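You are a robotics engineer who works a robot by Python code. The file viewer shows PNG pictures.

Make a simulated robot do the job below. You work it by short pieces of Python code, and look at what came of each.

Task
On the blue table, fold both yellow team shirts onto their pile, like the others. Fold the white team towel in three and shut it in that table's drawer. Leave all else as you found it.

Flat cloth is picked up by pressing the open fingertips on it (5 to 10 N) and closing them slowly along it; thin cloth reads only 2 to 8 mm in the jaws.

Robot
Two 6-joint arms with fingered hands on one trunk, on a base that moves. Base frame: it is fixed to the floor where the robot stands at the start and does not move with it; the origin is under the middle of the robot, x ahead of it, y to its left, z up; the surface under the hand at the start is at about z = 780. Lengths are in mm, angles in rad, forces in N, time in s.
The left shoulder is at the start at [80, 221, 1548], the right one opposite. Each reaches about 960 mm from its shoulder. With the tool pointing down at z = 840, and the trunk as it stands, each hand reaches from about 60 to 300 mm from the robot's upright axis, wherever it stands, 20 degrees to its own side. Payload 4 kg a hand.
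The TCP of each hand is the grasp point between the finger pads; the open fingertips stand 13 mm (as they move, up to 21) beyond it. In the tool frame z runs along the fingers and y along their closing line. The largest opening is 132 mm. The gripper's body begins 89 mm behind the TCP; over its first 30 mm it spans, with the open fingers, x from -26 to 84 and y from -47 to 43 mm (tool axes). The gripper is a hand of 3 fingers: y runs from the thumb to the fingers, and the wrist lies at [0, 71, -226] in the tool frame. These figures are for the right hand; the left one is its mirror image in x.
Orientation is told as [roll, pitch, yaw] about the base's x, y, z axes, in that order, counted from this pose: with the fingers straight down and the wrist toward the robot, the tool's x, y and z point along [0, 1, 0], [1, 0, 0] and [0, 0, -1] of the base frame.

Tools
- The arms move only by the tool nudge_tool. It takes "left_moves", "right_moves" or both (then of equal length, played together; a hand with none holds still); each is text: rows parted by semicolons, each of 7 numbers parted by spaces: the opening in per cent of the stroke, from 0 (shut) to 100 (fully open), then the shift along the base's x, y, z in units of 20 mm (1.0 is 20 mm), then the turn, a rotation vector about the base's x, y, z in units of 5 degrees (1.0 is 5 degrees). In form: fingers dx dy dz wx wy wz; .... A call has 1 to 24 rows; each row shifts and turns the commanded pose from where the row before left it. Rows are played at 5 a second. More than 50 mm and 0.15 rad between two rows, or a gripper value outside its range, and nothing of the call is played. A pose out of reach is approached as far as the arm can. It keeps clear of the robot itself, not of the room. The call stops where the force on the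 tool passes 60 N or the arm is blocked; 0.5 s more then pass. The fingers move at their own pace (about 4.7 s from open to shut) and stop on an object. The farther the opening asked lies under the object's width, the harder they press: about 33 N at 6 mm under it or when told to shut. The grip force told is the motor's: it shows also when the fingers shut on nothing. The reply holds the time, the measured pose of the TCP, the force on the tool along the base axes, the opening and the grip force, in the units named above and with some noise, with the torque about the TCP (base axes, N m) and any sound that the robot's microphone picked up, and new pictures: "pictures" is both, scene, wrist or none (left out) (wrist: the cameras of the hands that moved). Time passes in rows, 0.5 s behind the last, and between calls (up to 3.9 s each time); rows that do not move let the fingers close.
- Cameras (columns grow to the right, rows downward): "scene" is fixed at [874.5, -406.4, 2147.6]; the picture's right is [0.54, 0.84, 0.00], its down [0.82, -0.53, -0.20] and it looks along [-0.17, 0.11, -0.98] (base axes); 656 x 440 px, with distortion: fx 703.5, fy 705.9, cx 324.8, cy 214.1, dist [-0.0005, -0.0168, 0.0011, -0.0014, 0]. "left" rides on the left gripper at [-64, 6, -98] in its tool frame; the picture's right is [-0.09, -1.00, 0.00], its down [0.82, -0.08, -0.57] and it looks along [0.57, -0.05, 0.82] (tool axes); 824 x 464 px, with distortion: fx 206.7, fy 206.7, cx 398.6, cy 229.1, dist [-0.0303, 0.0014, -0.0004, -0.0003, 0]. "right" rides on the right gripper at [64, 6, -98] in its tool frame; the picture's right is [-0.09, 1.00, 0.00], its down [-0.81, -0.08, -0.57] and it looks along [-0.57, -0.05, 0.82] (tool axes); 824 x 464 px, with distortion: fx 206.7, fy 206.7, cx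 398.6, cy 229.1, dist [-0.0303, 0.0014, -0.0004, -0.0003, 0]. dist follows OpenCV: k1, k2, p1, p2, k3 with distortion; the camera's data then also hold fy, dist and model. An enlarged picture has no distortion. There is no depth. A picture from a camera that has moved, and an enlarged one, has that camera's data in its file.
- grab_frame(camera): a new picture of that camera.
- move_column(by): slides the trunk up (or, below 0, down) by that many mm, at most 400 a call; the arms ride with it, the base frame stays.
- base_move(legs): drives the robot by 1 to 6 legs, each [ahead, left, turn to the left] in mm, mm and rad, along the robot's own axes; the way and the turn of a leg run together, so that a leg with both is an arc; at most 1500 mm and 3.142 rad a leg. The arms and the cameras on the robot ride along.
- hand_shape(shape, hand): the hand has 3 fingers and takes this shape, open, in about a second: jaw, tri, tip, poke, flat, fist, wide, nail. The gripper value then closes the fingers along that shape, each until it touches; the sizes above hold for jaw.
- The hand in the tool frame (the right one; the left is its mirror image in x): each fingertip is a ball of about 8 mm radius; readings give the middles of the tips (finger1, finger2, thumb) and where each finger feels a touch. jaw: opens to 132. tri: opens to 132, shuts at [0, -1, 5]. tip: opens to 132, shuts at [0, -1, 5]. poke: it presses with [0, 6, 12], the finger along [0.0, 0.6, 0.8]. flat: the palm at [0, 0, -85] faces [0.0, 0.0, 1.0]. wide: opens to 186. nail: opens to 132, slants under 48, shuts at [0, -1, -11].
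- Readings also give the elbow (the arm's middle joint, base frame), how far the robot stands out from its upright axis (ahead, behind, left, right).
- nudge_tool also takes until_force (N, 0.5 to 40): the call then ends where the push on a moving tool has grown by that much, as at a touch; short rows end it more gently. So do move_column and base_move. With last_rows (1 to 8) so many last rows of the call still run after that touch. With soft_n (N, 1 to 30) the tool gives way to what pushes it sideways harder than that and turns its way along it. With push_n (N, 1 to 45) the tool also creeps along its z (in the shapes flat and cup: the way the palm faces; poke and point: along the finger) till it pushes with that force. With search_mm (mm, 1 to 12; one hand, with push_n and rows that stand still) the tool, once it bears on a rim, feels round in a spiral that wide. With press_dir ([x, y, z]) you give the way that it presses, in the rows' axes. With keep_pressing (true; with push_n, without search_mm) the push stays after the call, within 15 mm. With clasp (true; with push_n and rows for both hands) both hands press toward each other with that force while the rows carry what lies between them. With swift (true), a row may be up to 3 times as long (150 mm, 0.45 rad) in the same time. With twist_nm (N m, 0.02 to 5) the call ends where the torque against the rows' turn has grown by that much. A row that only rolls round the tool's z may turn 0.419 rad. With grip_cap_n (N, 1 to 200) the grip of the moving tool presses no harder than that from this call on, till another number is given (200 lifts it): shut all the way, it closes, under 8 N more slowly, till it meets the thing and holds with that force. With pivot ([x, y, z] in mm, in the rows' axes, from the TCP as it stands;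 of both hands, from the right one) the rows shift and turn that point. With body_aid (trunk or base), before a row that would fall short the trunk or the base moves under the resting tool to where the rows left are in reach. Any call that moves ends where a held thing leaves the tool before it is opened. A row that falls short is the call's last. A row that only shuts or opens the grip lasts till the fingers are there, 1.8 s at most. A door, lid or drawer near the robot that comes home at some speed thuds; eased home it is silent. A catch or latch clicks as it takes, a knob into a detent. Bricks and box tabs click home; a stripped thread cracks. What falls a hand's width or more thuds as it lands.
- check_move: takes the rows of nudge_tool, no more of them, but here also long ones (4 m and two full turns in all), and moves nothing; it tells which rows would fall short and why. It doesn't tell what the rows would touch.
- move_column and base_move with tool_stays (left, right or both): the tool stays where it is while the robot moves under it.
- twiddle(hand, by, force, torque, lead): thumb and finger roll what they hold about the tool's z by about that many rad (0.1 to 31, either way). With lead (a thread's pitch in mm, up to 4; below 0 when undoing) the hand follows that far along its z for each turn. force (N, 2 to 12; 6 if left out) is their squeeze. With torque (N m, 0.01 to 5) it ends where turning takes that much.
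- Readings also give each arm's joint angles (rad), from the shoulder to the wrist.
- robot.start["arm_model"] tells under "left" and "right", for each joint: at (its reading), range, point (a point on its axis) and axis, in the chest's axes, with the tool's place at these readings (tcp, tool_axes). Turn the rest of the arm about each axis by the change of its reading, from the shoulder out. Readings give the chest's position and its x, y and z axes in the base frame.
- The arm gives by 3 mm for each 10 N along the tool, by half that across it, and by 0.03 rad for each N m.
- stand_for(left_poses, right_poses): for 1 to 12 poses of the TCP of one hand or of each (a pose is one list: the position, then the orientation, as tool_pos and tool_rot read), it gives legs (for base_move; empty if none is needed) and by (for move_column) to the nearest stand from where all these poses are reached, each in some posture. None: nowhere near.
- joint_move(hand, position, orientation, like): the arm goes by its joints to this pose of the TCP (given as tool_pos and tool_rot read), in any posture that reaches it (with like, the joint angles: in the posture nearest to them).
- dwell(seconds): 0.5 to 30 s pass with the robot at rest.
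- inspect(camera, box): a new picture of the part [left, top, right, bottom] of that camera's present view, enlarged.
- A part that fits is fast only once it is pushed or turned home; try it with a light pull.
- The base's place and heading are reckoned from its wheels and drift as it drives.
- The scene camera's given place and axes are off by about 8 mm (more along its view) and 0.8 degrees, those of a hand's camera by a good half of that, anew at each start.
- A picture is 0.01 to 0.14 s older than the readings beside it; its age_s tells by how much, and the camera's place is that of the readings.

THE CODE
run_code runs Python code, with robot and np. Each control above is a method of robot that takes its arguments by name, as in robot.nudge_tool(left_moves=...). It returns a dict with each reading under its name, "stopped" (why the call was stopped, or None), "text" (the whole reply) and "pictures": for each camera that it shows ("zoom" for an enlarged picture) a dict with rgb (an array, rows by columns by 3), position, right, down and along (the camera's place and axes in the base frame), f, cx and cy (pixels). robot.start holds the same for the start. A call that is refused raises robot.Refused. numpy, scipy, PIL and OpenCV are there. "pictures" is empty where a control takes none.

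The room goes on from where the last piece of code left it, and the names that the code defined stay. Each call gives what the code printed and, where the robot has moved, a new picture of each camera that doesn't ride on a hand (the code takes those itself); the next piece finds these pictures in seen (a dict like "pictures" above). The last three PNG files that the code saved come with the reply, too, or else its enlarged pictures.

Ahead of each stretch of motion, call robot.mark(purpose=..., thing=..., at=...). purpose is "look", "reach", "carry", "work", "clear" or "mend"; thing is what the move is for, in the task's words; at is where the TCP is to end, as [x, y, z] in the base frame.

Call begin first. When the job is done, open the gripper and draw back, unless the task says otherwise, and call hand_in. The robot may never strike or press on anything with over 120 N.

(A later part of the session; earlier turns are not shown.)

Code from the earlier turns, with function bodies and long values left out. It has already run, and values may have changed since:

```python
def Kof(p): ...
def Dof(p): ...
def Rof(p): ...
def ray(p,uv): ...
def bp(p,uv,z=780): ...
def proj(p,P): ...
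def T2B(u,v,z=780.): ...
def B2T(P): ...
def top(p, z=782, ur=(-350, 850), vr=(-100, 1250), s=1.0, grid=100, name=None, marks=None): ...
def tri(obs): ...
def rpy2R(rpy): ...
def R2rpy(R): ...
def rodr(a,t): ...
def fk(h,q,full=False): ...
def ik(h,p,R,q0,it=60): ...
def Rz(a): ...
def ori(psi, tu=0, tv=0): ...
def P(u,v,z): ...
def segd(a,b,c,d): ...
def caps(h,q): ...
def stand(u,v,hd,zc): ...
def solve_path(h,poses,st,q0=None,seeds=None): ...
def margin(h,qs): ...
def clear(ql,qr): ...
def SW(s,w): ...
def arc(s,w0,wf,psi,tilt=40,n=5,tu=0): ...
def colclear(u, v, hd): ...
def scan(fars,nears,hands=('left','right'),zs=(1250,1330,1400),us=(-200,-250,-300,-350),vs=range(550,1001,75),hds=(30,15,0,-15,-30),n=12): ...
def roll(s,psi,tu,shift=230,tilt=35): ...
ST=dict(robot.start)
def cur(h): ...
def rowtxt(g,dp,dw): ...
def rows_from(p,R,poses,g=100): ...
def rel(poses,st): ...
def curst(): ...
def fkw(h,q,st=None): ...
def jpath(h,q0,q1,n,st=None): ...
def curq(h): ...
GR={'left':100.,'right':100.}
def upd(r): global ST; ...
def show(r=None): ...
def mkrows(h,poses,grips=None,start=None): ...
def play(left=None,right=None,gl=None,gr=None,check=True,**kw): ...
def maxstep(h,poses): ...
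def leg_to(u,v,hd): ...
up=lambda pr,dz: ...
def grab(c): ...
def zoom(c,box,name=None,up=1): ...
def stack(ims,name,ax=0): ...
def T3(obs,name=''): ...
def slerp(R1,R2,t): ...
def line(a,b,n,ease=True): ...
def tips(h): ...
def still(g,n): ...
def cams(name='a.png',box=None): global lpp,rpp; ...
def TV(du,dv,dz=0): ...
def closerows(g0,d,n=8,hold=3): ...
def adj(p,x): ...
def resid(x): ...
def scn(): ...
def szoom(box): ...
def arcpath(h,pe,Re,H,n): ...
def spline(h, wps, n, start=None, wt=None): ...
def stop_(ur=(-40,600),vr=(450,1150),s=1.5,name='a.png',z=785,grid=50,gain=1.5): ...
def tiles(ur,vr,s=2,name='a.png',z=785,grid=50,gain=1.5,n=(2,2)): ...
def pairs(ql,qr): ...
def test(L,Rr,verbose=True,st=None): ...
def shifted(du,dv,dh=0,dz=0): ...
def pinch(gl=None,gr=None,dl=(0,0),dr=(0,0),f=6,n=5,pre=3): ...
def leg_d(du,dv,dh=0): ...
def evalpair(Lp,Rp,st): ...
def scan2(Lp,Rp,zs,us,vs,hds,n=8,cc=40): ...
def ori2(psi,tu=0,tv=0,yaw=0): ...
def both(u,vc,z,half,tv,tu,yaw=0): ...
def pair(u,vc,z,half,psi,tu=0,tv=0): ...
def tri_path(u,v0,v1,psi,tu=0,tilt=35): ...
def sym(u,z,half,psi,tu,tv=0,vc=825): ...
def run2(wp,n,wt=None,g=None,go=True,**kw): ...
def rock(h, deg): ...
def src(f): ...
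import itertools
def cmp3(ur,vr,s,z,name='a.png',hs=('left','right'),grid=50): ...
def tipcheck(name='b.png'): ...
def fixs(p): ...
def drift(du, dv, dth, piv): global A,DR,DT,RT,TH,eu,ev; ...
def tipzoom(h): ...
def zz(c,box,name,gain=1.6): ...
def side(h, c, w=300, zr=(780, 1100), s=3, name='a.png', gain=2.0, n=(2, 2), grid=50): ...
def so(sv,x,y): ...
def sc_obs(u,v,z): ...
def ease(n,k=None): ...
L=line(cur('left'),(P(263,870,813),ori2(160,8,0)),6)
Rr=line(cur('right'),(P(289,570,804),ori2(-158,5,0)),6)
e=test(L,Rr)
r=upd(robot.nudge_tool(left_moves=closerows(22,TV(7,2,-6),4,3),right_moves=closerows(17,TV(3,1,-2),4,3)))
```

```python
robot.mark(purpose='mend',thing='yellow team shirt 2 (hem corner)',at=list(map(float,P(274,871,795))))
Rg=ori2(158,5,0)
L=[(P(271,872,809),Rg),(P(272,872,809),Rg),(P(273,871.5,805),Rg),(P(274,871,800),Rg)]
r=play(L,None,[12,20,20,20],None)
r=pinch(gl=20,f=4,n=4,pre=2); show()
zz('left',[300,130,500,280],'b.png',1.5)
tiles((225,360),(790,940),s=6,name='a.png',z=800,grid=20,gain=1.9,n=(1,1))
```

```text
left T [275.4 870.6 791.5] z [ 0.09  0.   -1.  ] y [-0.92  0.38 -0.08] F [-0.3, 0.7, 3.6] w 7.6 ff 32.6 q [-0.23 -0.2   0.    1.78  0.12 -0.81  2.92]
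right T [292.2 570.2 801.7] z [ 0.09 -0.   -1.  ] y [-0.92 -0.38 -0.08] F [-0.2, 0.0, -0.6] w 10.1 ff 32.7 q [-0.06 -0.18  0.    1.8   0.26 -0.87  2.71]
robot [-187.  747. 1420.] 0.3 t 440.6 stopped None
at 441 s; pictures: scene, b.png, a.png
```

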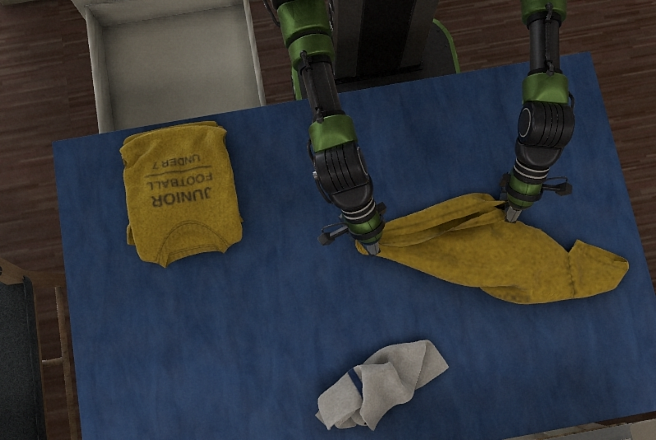

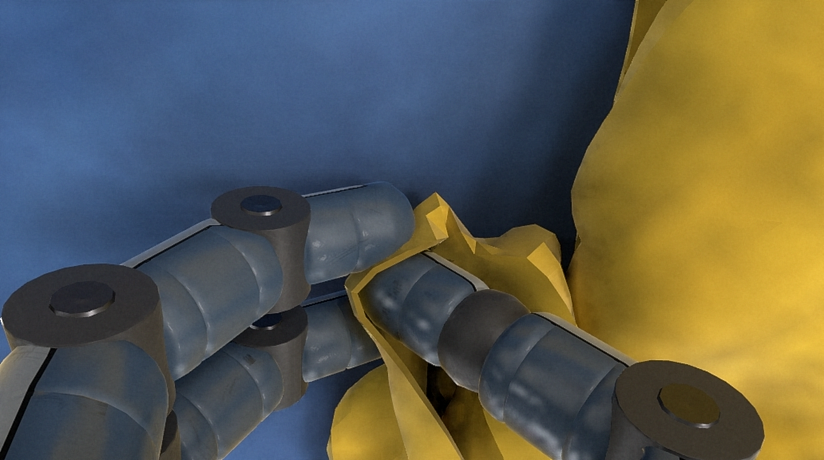

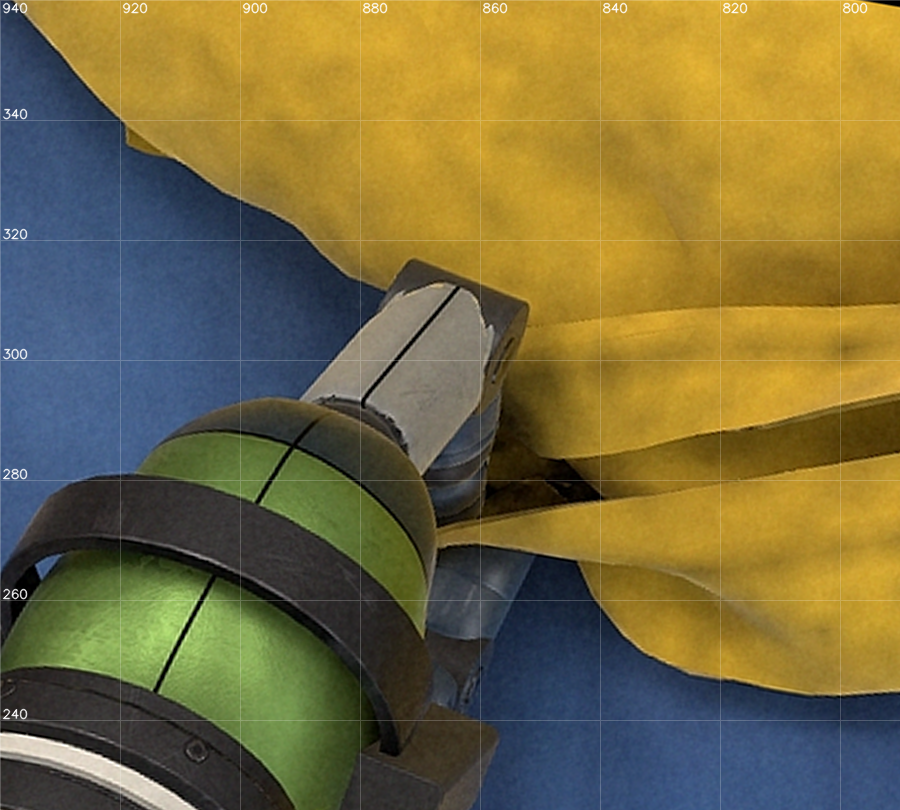

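```python
wp=[sym(295,950,151,152,18,0,730),sym(330,1150,152,146,40,4,742),sym(360,1335,153,142,58,8,747)]
run2(wp,16,go=False)
robot.mark(purpose='work',thing='yellow team shirt 2',at=list(map(float,P(360,747,1335))))
r=run2(wp,16,g=0)
cams('b.png')
zs=zz('scene',[330,130,656,380],'a.png',1.8)
```

```text
err 42.1 49.7 clear 190 34 margins [1.64 0.92 0.   2.29 0.67 0.1 ] [1.8  0.9  0.   2.31 0.66 0.3 ]
((np.float64(42.755758843220626), np.float64(0.08045496012834791)), (np.float64(41.227383535310395), np.float64(0.07931865714027943)))
err 42.1 49.7 clear 190 34 margins [1.64 0.92 0.   2.29 0.67 0.1 ] [1.8  0.9  0.   2.31 0.66 0.3 ]
NOT RUN ((np.float64(42.755758843220626), np.float64(0.08045496012834791)), (np.float64(41.227383535310395), np.float64(0.07931865714027943)))
at 441 s; pictures: b.png, a.png
```

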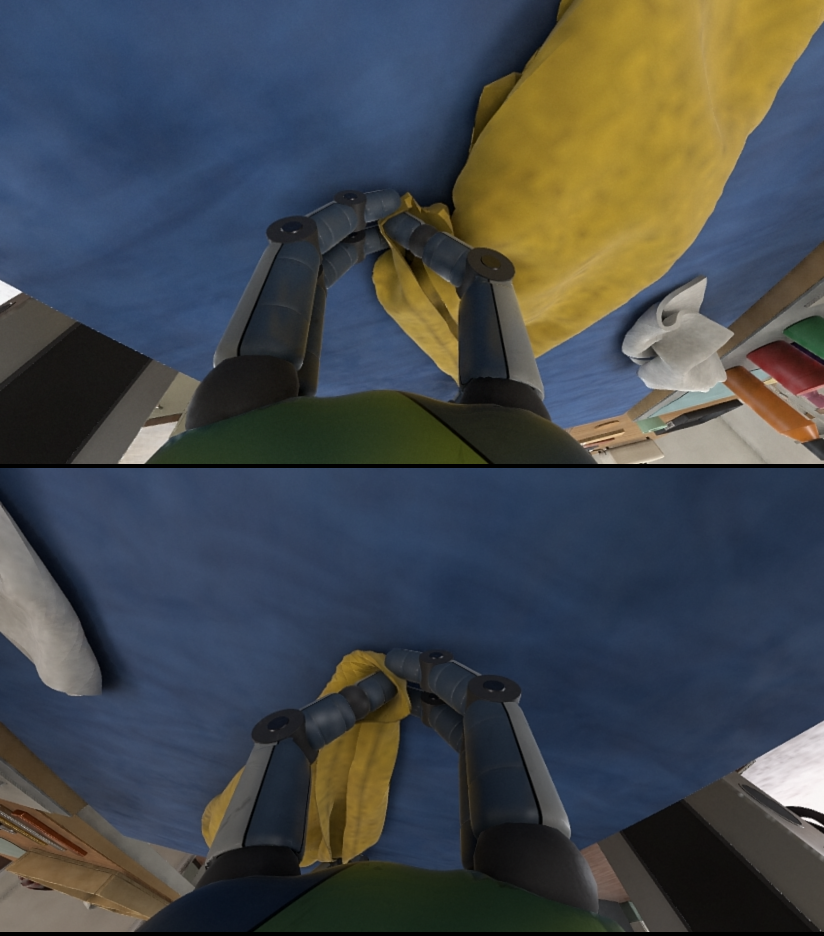

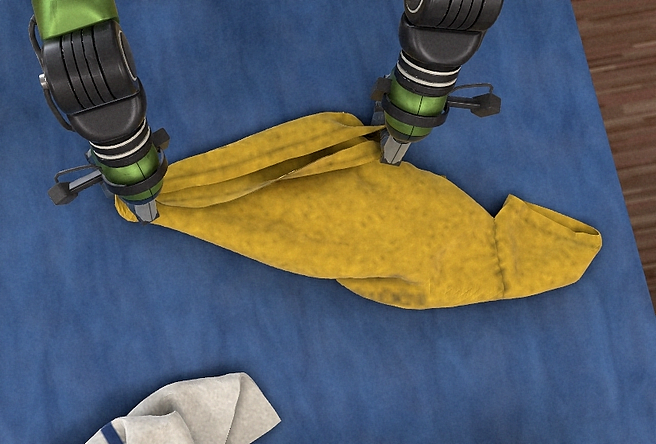

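```python
st=curst()
for z in (1050,1100,1150,1200,1300):
    out=None
    for ah in range(380,680,20):
        best=None
        for psi,tu,tv in itertools.product((110,130,150),(10,25,40,55),(0,15,30)):
            a,b=sym(-187+ah,z,152,psi,tu,tv,747)
            q,w=solve_path('left',[a],st,curq('left'))
            if w<1:
                m=margin('left',q).min()
                if m>.08:
                    e=evalpair([a],[b],st)
                    if e and e[1]>5 and (best is None or m>best[0]): best=(round(m,2),psi,tu,tv,e[0],e[1])
        if best: out=(ah,best);break
    print(z,out)
```

```text
1050 (380, (np.float64(0.18), 110, 10, 30, 244, 20))
1100 (380, (np.float64(0.13), 110, 10, 30, 244, 40))
1150 (400, (np.float64(0.11), 110, 10, 30, 244, 83))
1200 (420, (np.float64(0.12), 110, 10, 30, 244, 132))
1300 (460, (np.float64(0.11), 110, 25, 30, 244, 206))
at 441 s; pictures: none, as the robot has not moved
```

```python
wp=[sym(290,950,151,142,9,12,732),sym(292,1150,152,124,17,26,743),sym(295,1305,153,116,27,30,747)]
run2(wp,16,go=False)
robot.mark(purpose='work',thing='yellow team shirt 2',at=list(map(float,P(295,747,1305))))
r=run2(wp,16,g=0)
cams('b.png')
zs=zz('scene',[300,60,656,330],'a.png',1.8)
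```

```text
err 0.4 0.4 clear 195 33 margins [1.55 0.95 0.13 1.45 0.26 0.14] [1.55 0.97 0.12 1.46 0.26 0.28]
((np.float64(39.951424321116356), np.float64(0.08592862560235821)), (np.float64(39.3498923578693), np.float64(0.08798432485319449)))
err 0.4 0.4 clear 195 33 margins [1.55 0.95 0.13 1.45 0.26 0.14] [1.55 0.97 0.12 1.46 0.26 0.28]
left T [ 295.4  900.2 1302.7] z [ 0.39 -0.5  -0.78] y [-0.19  0.78 -0.6 ] F [2.2, -0.5, -0.1] w 7.2 ff 32.8 q [ 0.32  0.5   0.    2.45  1.42 -1.75  2.73]
right T [ 294.9  594.3 1304.9] z [ 0.39  0.49 -0.78] y [-0.19 -0.78 -0.59] F [1.1, 1.4, -2.4] w 7.0 ff 33.1 q [ 0.32  0.5   0.    2.47  1.4  -1.76  2.74]
robot [-187.  747. 1420.] 0.3 t 444.5 stopped None
   left joints allow a turn about the tool's z of [0.698, -0.349]
   right joints allow a turn about the tool's z of [0.349, -0.698]
   stops so far 1
at 447 s; pictures: scene, b.png, a.png
```

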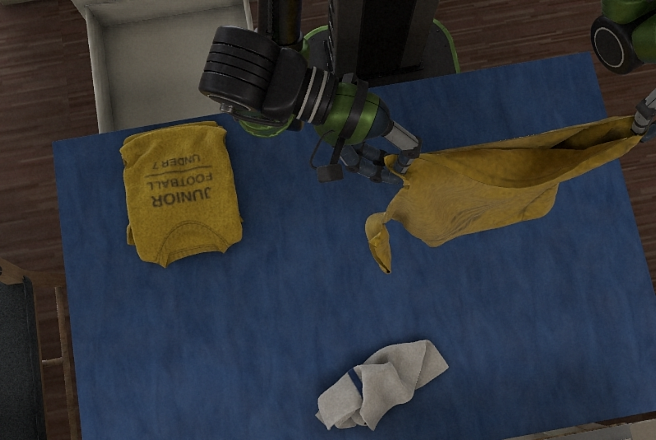

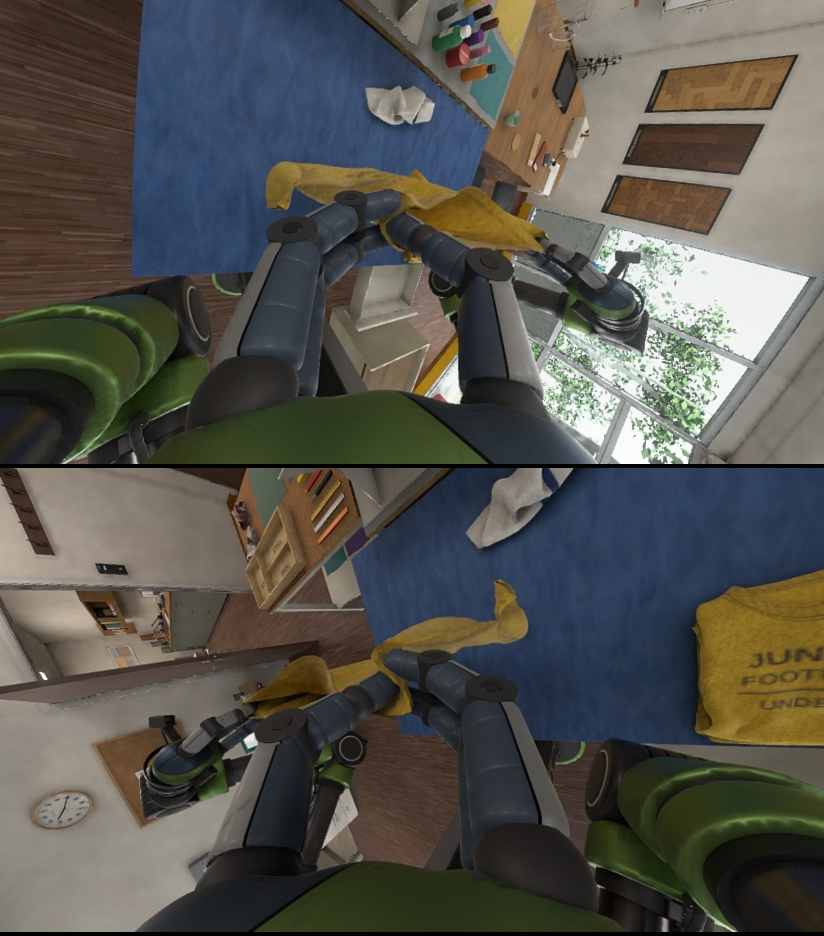

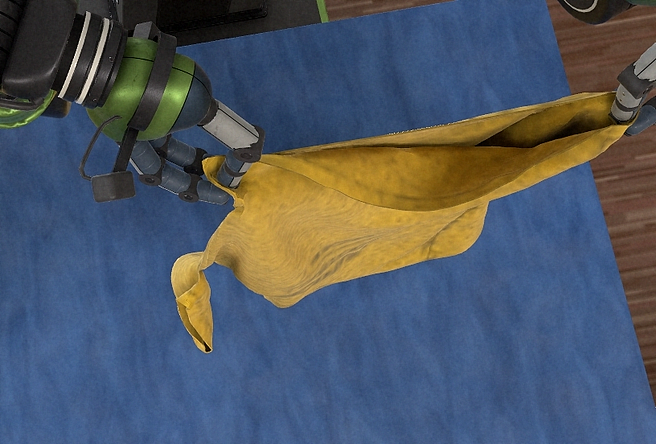

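```python
robot.mark(purpose='work',thing='yellow team shirt 2',at=list(map(float,P(-25,755,1305))))
r=upd(robot.base_move(legs=[leg_d(-320,8,0)])); show(r)
cams('b.png')
zs=zz('scene',[250,0,600,240],'a.png',1.8)
```

```text
left T [ -27.7  908.2 1302.5] z [ 0.39 -0.5  -0.78] y [-0.19  0.78 -0.6 ] F [2.1, -0.4, 0.0] w 7.2 ff 33.0 q [ 0.32  0.5   0.    2.45  1.42 -1.75  2.73]
right T [ -28.2  602.4 1304.5] z [ 0.39  0.49 -0.78] y [-0.2  -0.78 -0.59] F [0.9, 1.5, -2.6] w 7.0 ff 33.1 q [ 0.32  0.5   0.    2.47  1.4  -1.76  2.74]
robot [-512.  756. 1420.] 0.4 t 450.8 stopped None
   stops so far 1
at 454 s; pictures: scene, b.png, a.png
```

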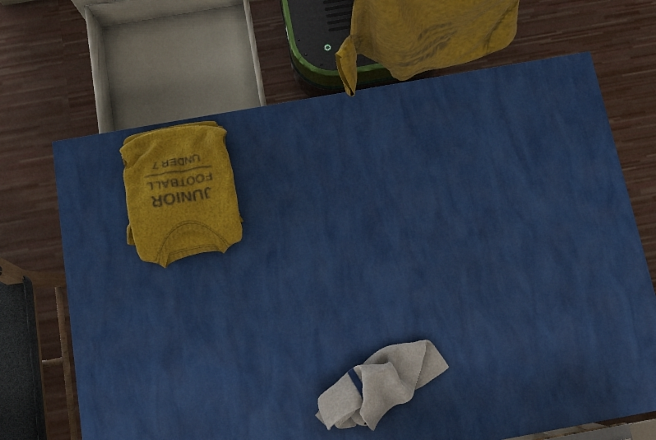

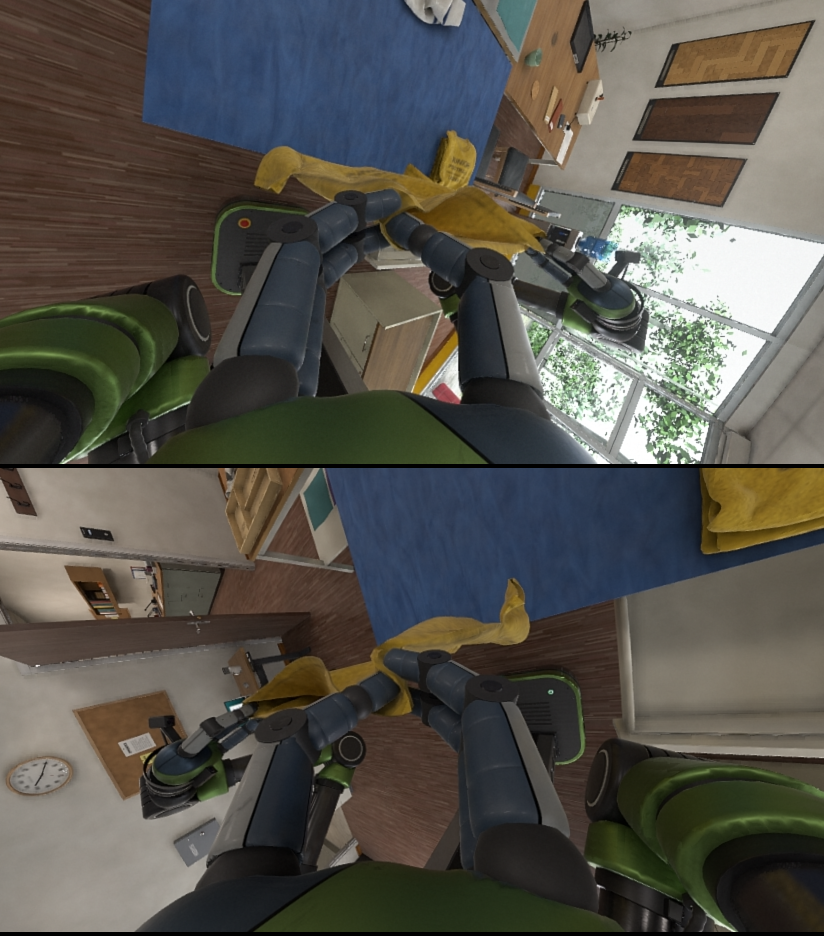

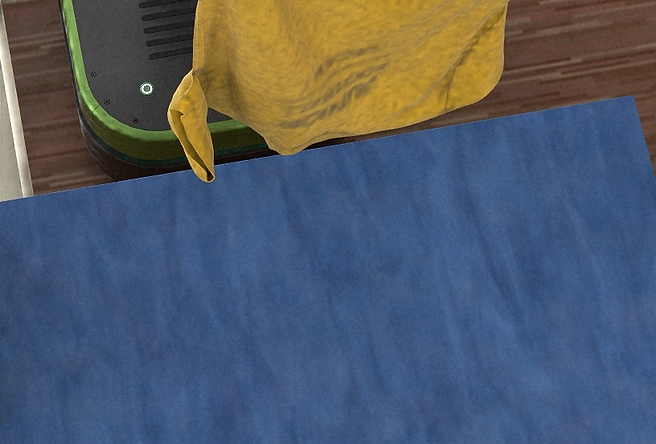

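```python
wp=[sym(-8,1220,153,118,25,27,775),sym(50,1120,153,128,22,18,805),sym(150,1000,153,140,20,10,815)]
run2(wp,13,go=False)
r=run2(wp,13,g=0)
cams('b.png')
zs=zz('scene',[280,0,620,230],'a.png',1.8)
```

```text
err 0.0 0.0 clear 234 91 margins [1.54 1.37 0.14 1.47 0.26 0.34] [1.57 1.34 0.12 1.51 0.26 0.32]
((np.float64(33.47061127277865), np.float64(0.07098687189396474)), (np.float64(33.5269556327086), np.float64(0.07112323754578406)))
err 0.0 0.0 clear 234 91 margins [1.54 1.37 0.14 1.47 0.26 0.34] [1.57 1.34 0.12 1.51 0.26 0.32]
left T [ 148.5  968.4 1000.5] z [ 0.34 -0.18 -0.92] y [-0.68  0.63 -0.37] F [0.9, -0.3, 0.1] w 7.0 ff 32.7 q [ 0.17  0.27  0.    1.76  0.76 -1.24  2.25]
right T [ 148.4  662.1 1000.7] z [ 0.34  0.17 -0.93] y [-0.68 -0.63 -0.37] F [0.0, 0.9, -1.6] w 6.8 ff 32.9 q [-0.1   0.25  0.    1.78  0.55 -1.09  2.47]
robot [-512.  756. 1420.] 0.4 t 460.9 stopped None
   left joints allow a turn about the tool's z of [1.222, -0.524]
   right joints allow a turn about the tool's z of [0.349, -1.571]
   stops so far 1
at 462 s; pictures: scene, b.png, a.png
```

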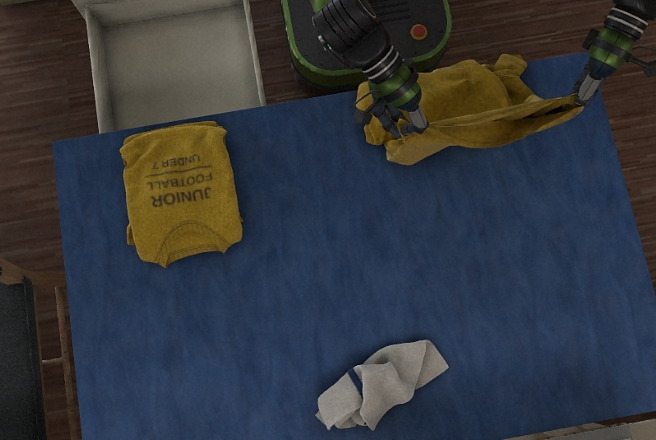

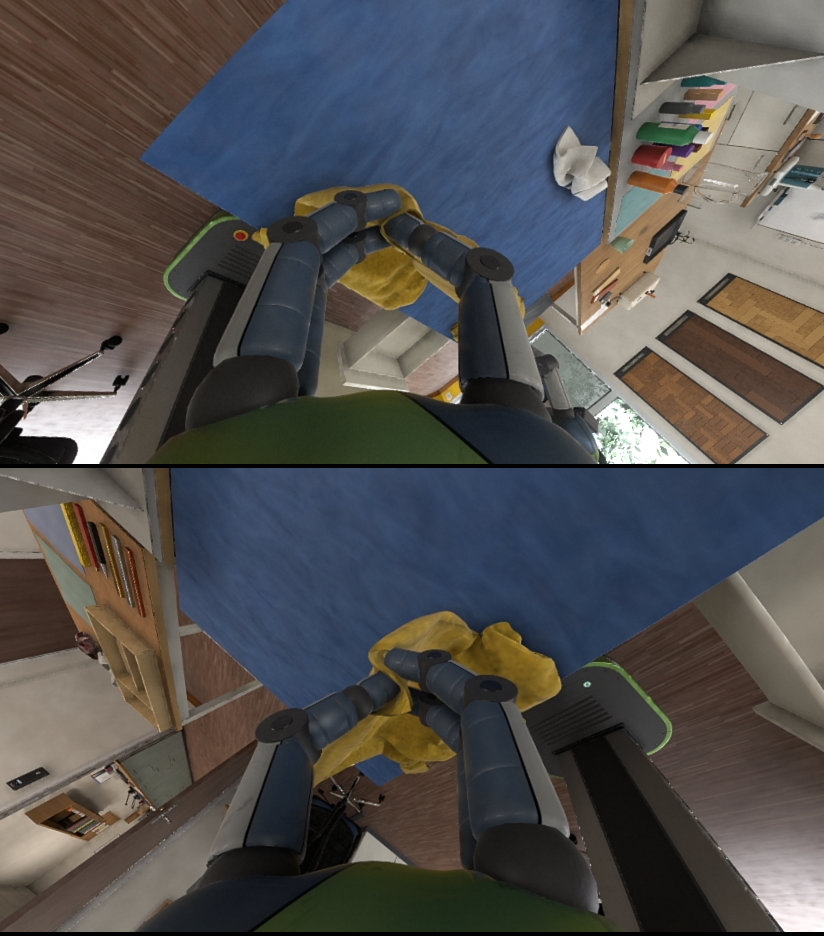

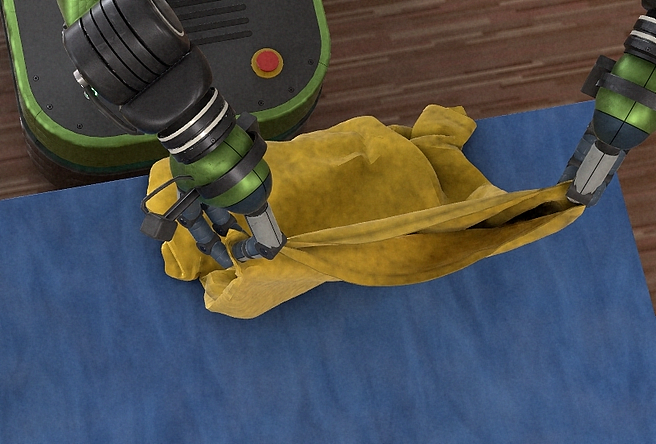

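```python
tiles((-80,260),(500,1050),s=2.3,name='a.png',z=800,grid=50,gain=1.8,n=(1,2))
zz('left',[230,160,560,330],'b.png',1.6);zz('right',[290,120,590,330],'c.png',1.6)
```

```text
at 462 s; pictures: a.png, b.png, c.png
```

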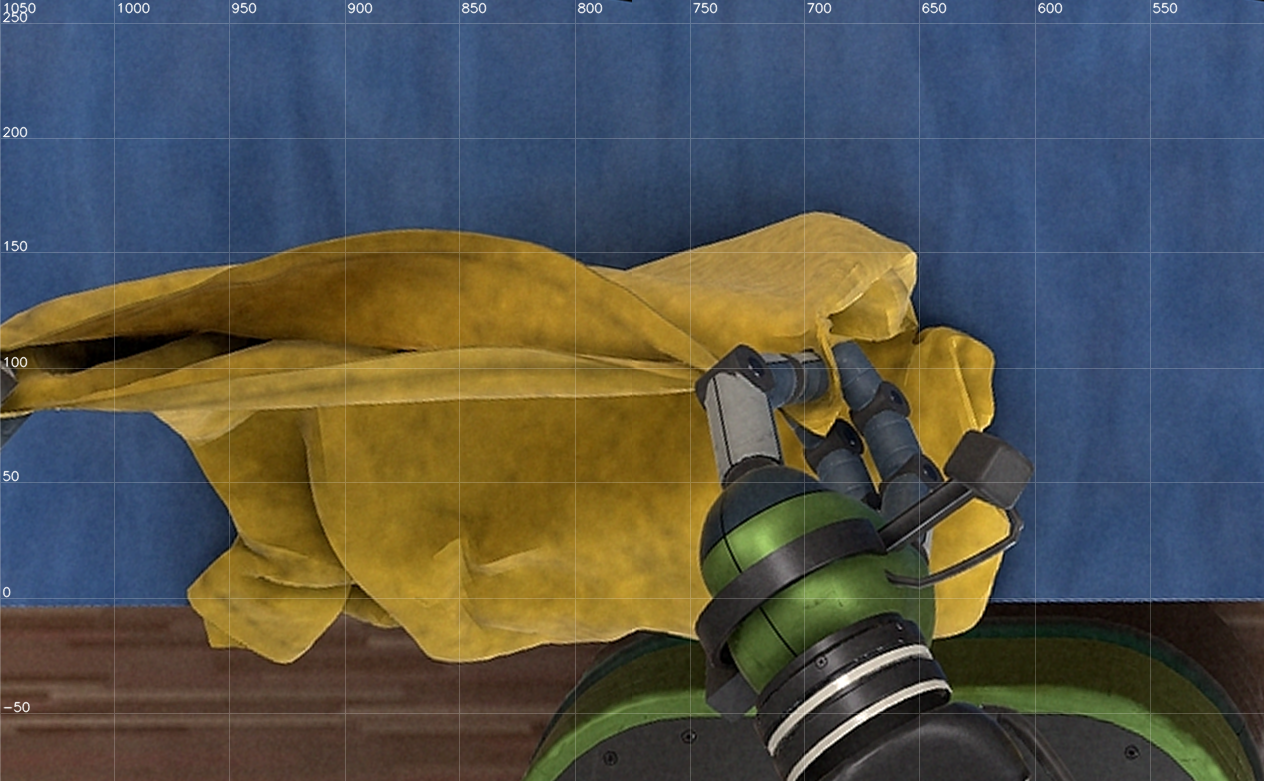

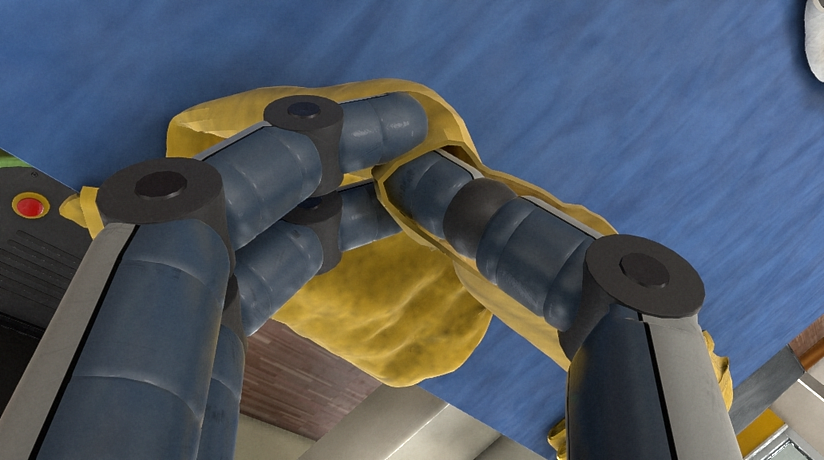

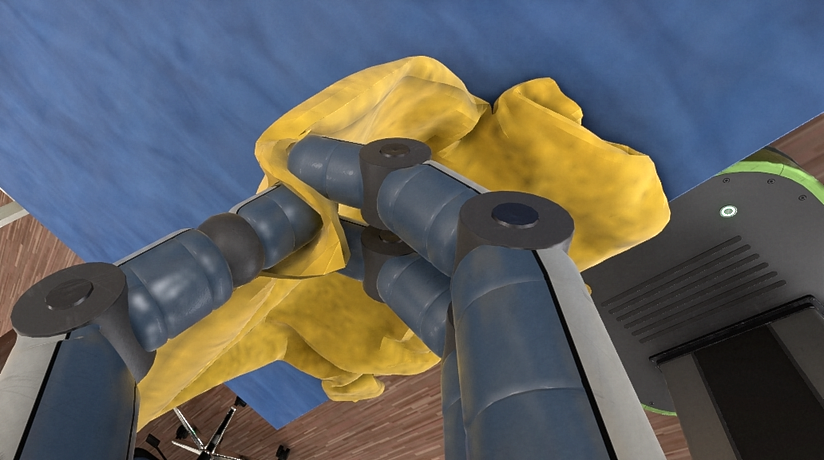

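```python
print(B2T(bp(lpp,[(113,342),(120,382),(3,328)],30)))
top(lpp,z=20,ur=(-1800,200),vr=(-300,2200),s=0.4,grid=200,name='a.png')
top(rpp,z=20,ur=(-1800,200),vr=(-300,2200),s=0.4,grid=200,name='b.png')
print(ST['stands out'])
```

```text
[[-1390.19   928.48    30.  ]
 [-1708.98   764.82    30.  ]
 [-1445.53  1272.46    30.  ]]
[690.0, 290.0, 360.0, 300.0]
at 462 s; pictures: a.png, b.png
```

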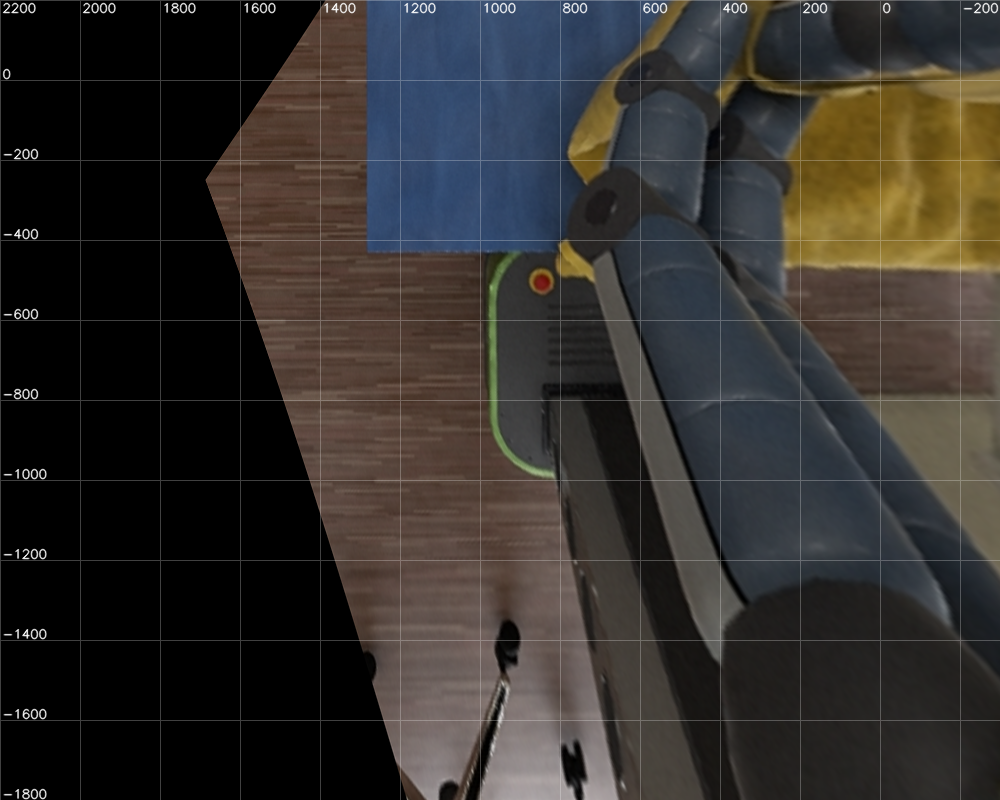

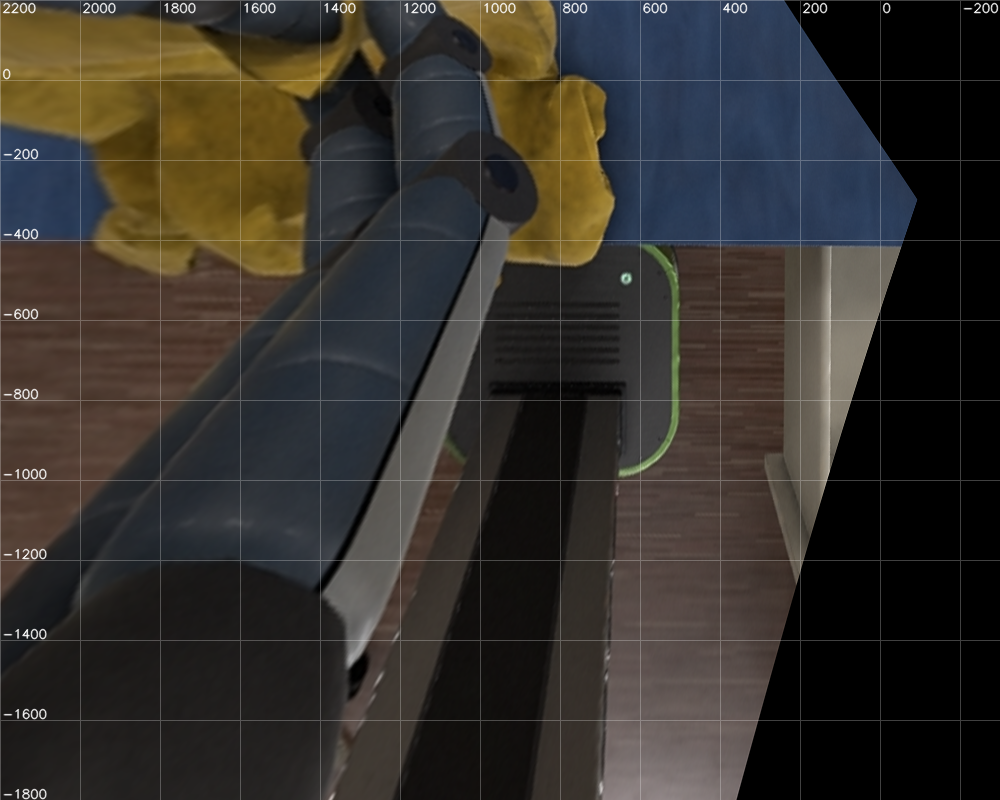

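```python
robot.mark(purpose='mend',thing='yellow team shirt 2',at=list(map(float,P(-110,765,1120))))
r=upd(robot.base_move(legs=[leg_d(-70,0,0)]))
wp=[sym(-30,1170,153,124,20,22,790),sym(-105,1285,153,116,26,30,770),sym(-115,1220,153,117,22,29,762),sym(-110,1120,153,122,18,24,760)]
run2(wp,19,go=False)
r=run2(wp,19,g=0)
cams('b.png')
zs=zz('scene',[280,0,620,230],'a.png',1.8)
```

```text
err 0.3 0.3 clear 237 77 margins [1.51 1.21 0.12 1.43 0.23 0.32] [1.57 1.2  0.09 1.51 0.26 0.3 ]
((np.float64(41.752188529444126), np.float64(0.05492572004725431)), (np.float64(41.799633188093814), np.float64(0.05500332732327084)))
err 0.3 0.3 clear 237 77 margins [1.51 1.21 0.12 1.43 0.23 0.32] [1.57 1.2  0.09 1.51 0.26 0.3 ]
left T [-110.7  912.6 1120.6] z [ 0.28 -0.41 -0.87] y [-0.39  0.78 -0.49] F [1.6, -0.7, -0.3] w 7.0 ff 33.0 q [ 0.27  0.06  0.    2.37  1.16 -1.69  2.39]
right T [-110.7  606.7 1119.8] z [ 0.28  0.41 -0.87] y [-0.4  -0.77 -0.49] F [0.4, 0.7, -2.7] w 5.2 ff 32.6 q [ 0.24  0.04  0.    2.39  1.13 -1.66  2.4 ]
robot [-581.  753. 1420.] 0.8 t 469.5 stopped None
   left joints allow a turn about the tool's z of [0.524, -0.698]
   right joints allow a turn about the tool's z of [0.524, -0.524]
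   stops so far 1
at 471 s; pictures: scene, b.png, a.png
```

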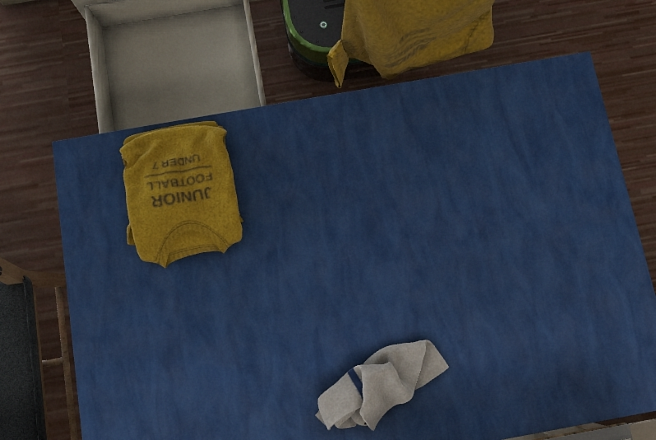

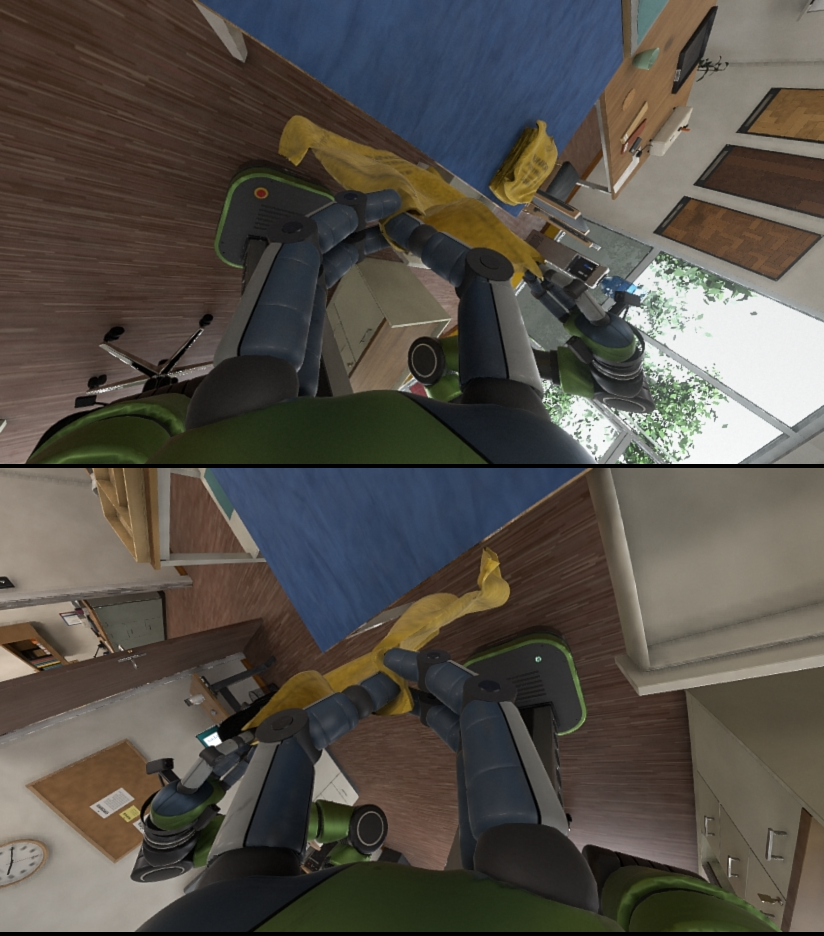

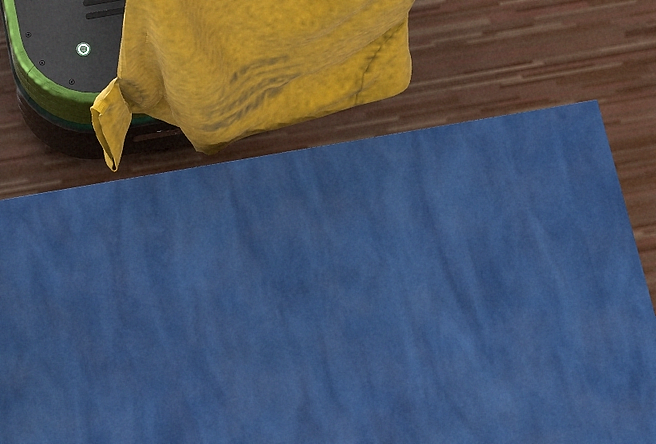

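```python
robot.mark(purpose='work',thing='yellow team shirt 2',at=list(map(float,P(487,825,812))))
wp=[sym(-10,1010,152,134,20,16,757),sym(100,885,152,146,22,8,755)]
run2(wp,10,go=False)
r=run2(wp,10,g=0)
r=upd(robot.base_move(legs=[leg_d(135,0,-0.5)])); show()
cams('b.png')
tiles((-150,330),(450,1100),s=2,name='a.png',z=790,grid=50,gain=1.8,n=(1,2))
```

```text
err 0.0 0.0 clear 225 73 margins [1.62 1.21 0.25 1.76 0.37 0.64] [1.64 1.19 0.24 1.78 0.39 0.63]
((np.float64(40.36757963924327), np.float64(0.06524284579850564)), (np.float64(40.26947393023041), np.float64(0.06425074639830007)))
err 0.0 0.0 clear 225 73 margins [1.62 1.21 0.25 1.76 0.37 0.64] [1.64 1.19 0.24 1.78 0.39 0.63]
left T [100.  907.1 884.8] z [ 0.37 -0.14 -0.92] y [-0.74  0.55 -0.38] F [1.0, 0.5, -0.1] w 6.8 ff 33.2 q [ 0.    0.23  0.    1.46  0.7  -0.8   2.22]
right T [ 99.4 602.8 886. ] z [ 0.37  0.14 -0.92] y [-0.74 -0.55 -0.38] F [-0.4, 0.9, -1.3] w 5.0 ff 33.0 q [ 0.    0.22  0.    1.48  0.7  -0.79  2.22]
robot [-581.  753. 1420.] 0.8 t 473.7 stopped None
   left joints allow a turn about the tool's z of [5.585, -0.349]
   right joints allow a turn about the tool's z of [0.349, -5.585]
   stops so far 1
left T [241.4 898.3 883.7] z [ 0.36 -0.14 -0.92] y [-0.74  0.56 -0.38] F [0.9, -0.6, 0.3] w 6.8 ff 33.1 q [ 0.    0.22  0.    1.48  0.7  -0.8   2.22]
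right T [237.4 593.9 884.3] z [ 0.37  0.13 -0.92] y [-0.75 -0.55 -0.38] F [-0.2, 0.9, -1.5] w 5.0 ff 33.3 q [ 0.    0.21  0.    1.49  0.7  -0.8   2.23]
robot [-445.  754. 1420.] -0.7 t 475.4 stopped None
at 477 s; pictures: scene, b.png, a.png
```

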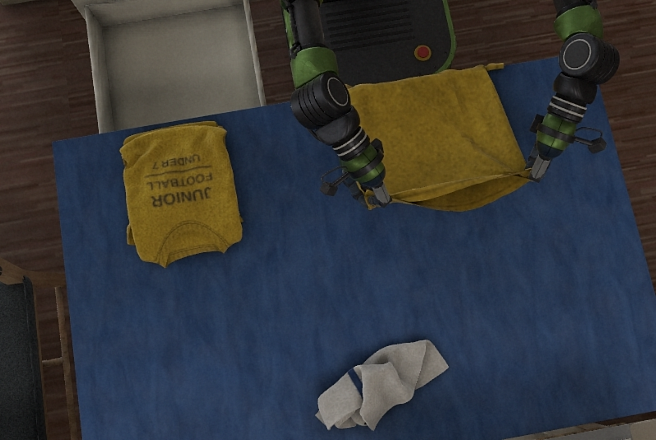

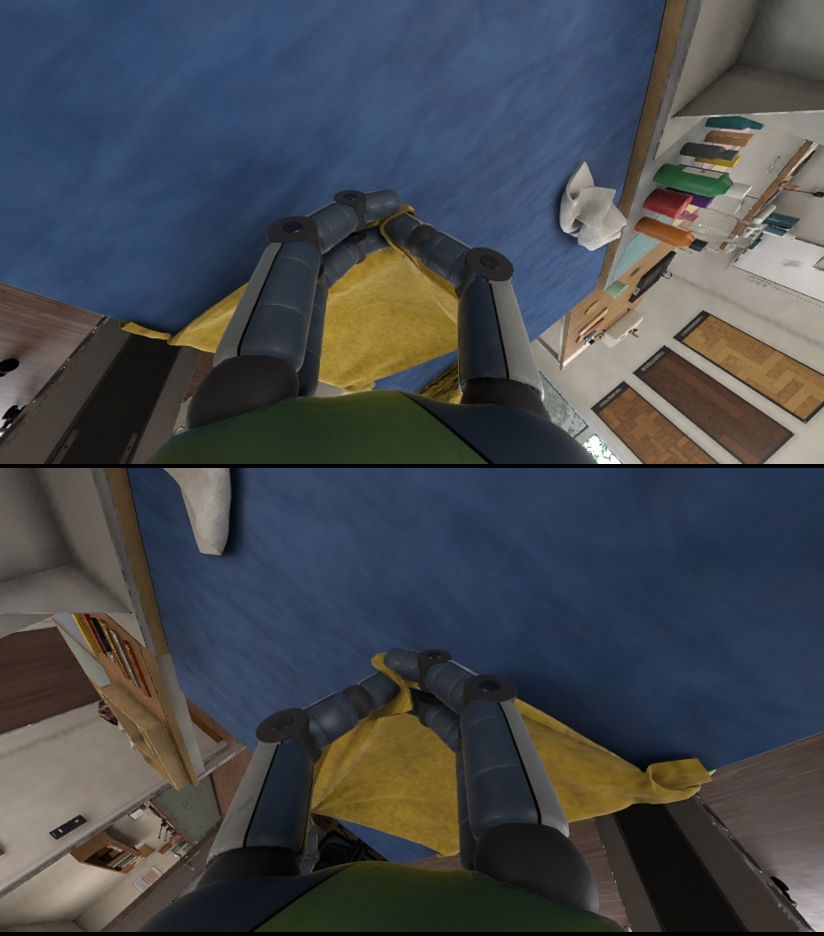

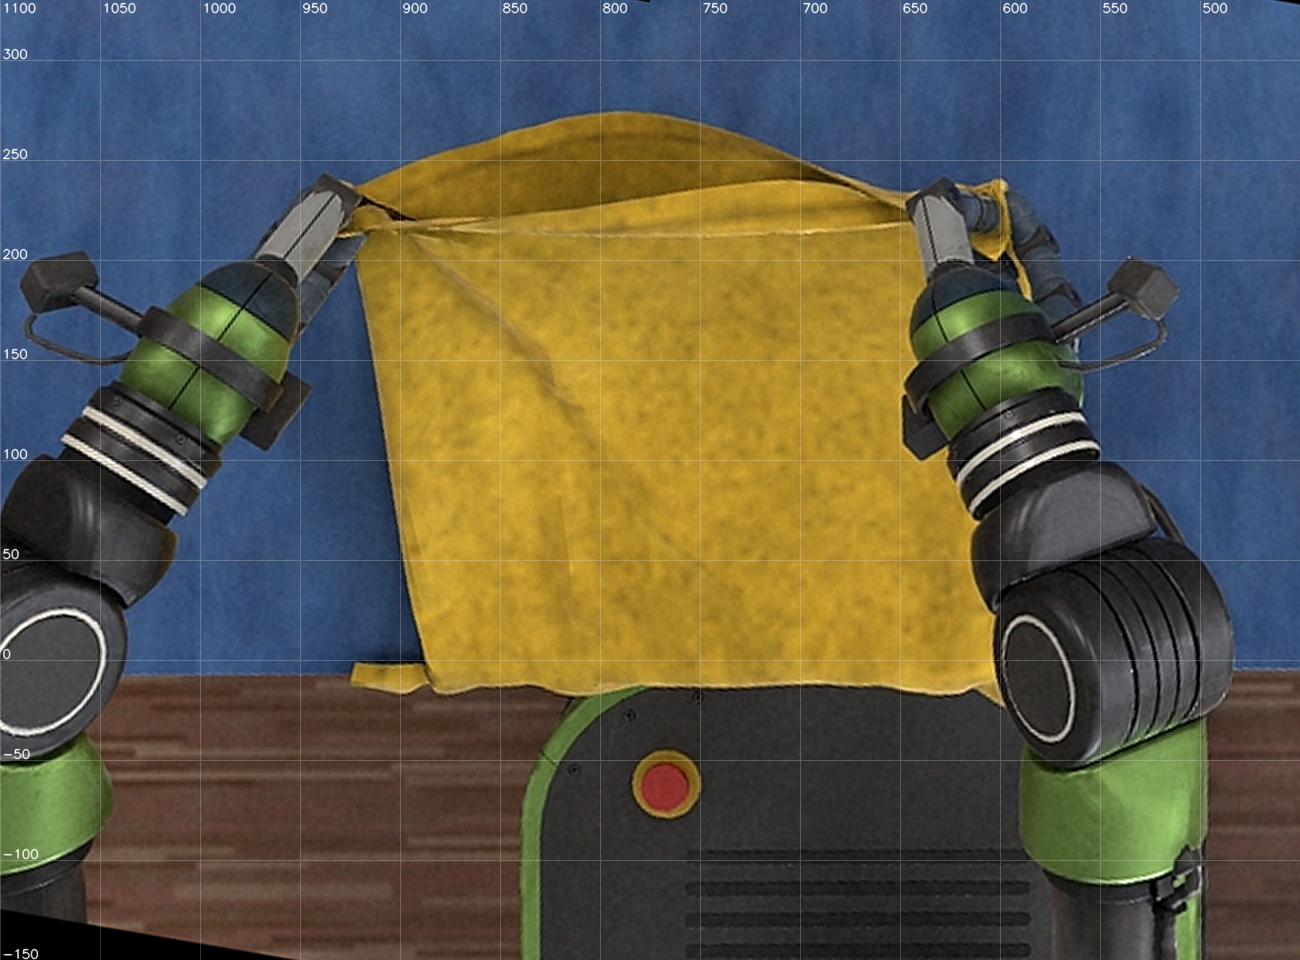

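```python
r=upd(robot.base_move(legs=[leg_d(222,36,0.5)])); show()
cams('b.png')
tiles((-100,600),(420,1120),s=1.6,name='a.png',z=790,grid=50,gain=1.8,n=(2,2))
```

```text
left T [464.9 942.1 885.7] z [ 0.37 -0.14 -0.92] y [-0.74  0.55 -0.38] F [0.8, -0.5, 0.2] w 6.8 ff 32.9 q [ 0.    0.23  0.    1.46  0.7  -0.8   2.22]
right T [464.5 637.4 886.3] z [ 0.37  0.14 -0.92] y [-0.74 -0.55 -0.38] F [0.1, 0.3, -1.3] w 5.0 ff 32.7 q [ 0.    0.22  0.    1.48  0.7  -0.8   2.22]
robot [-217.  787. 1420.] 0.4 t 480.1 stopped None
at 480 s; pictures: scene, b.png, a.png
```

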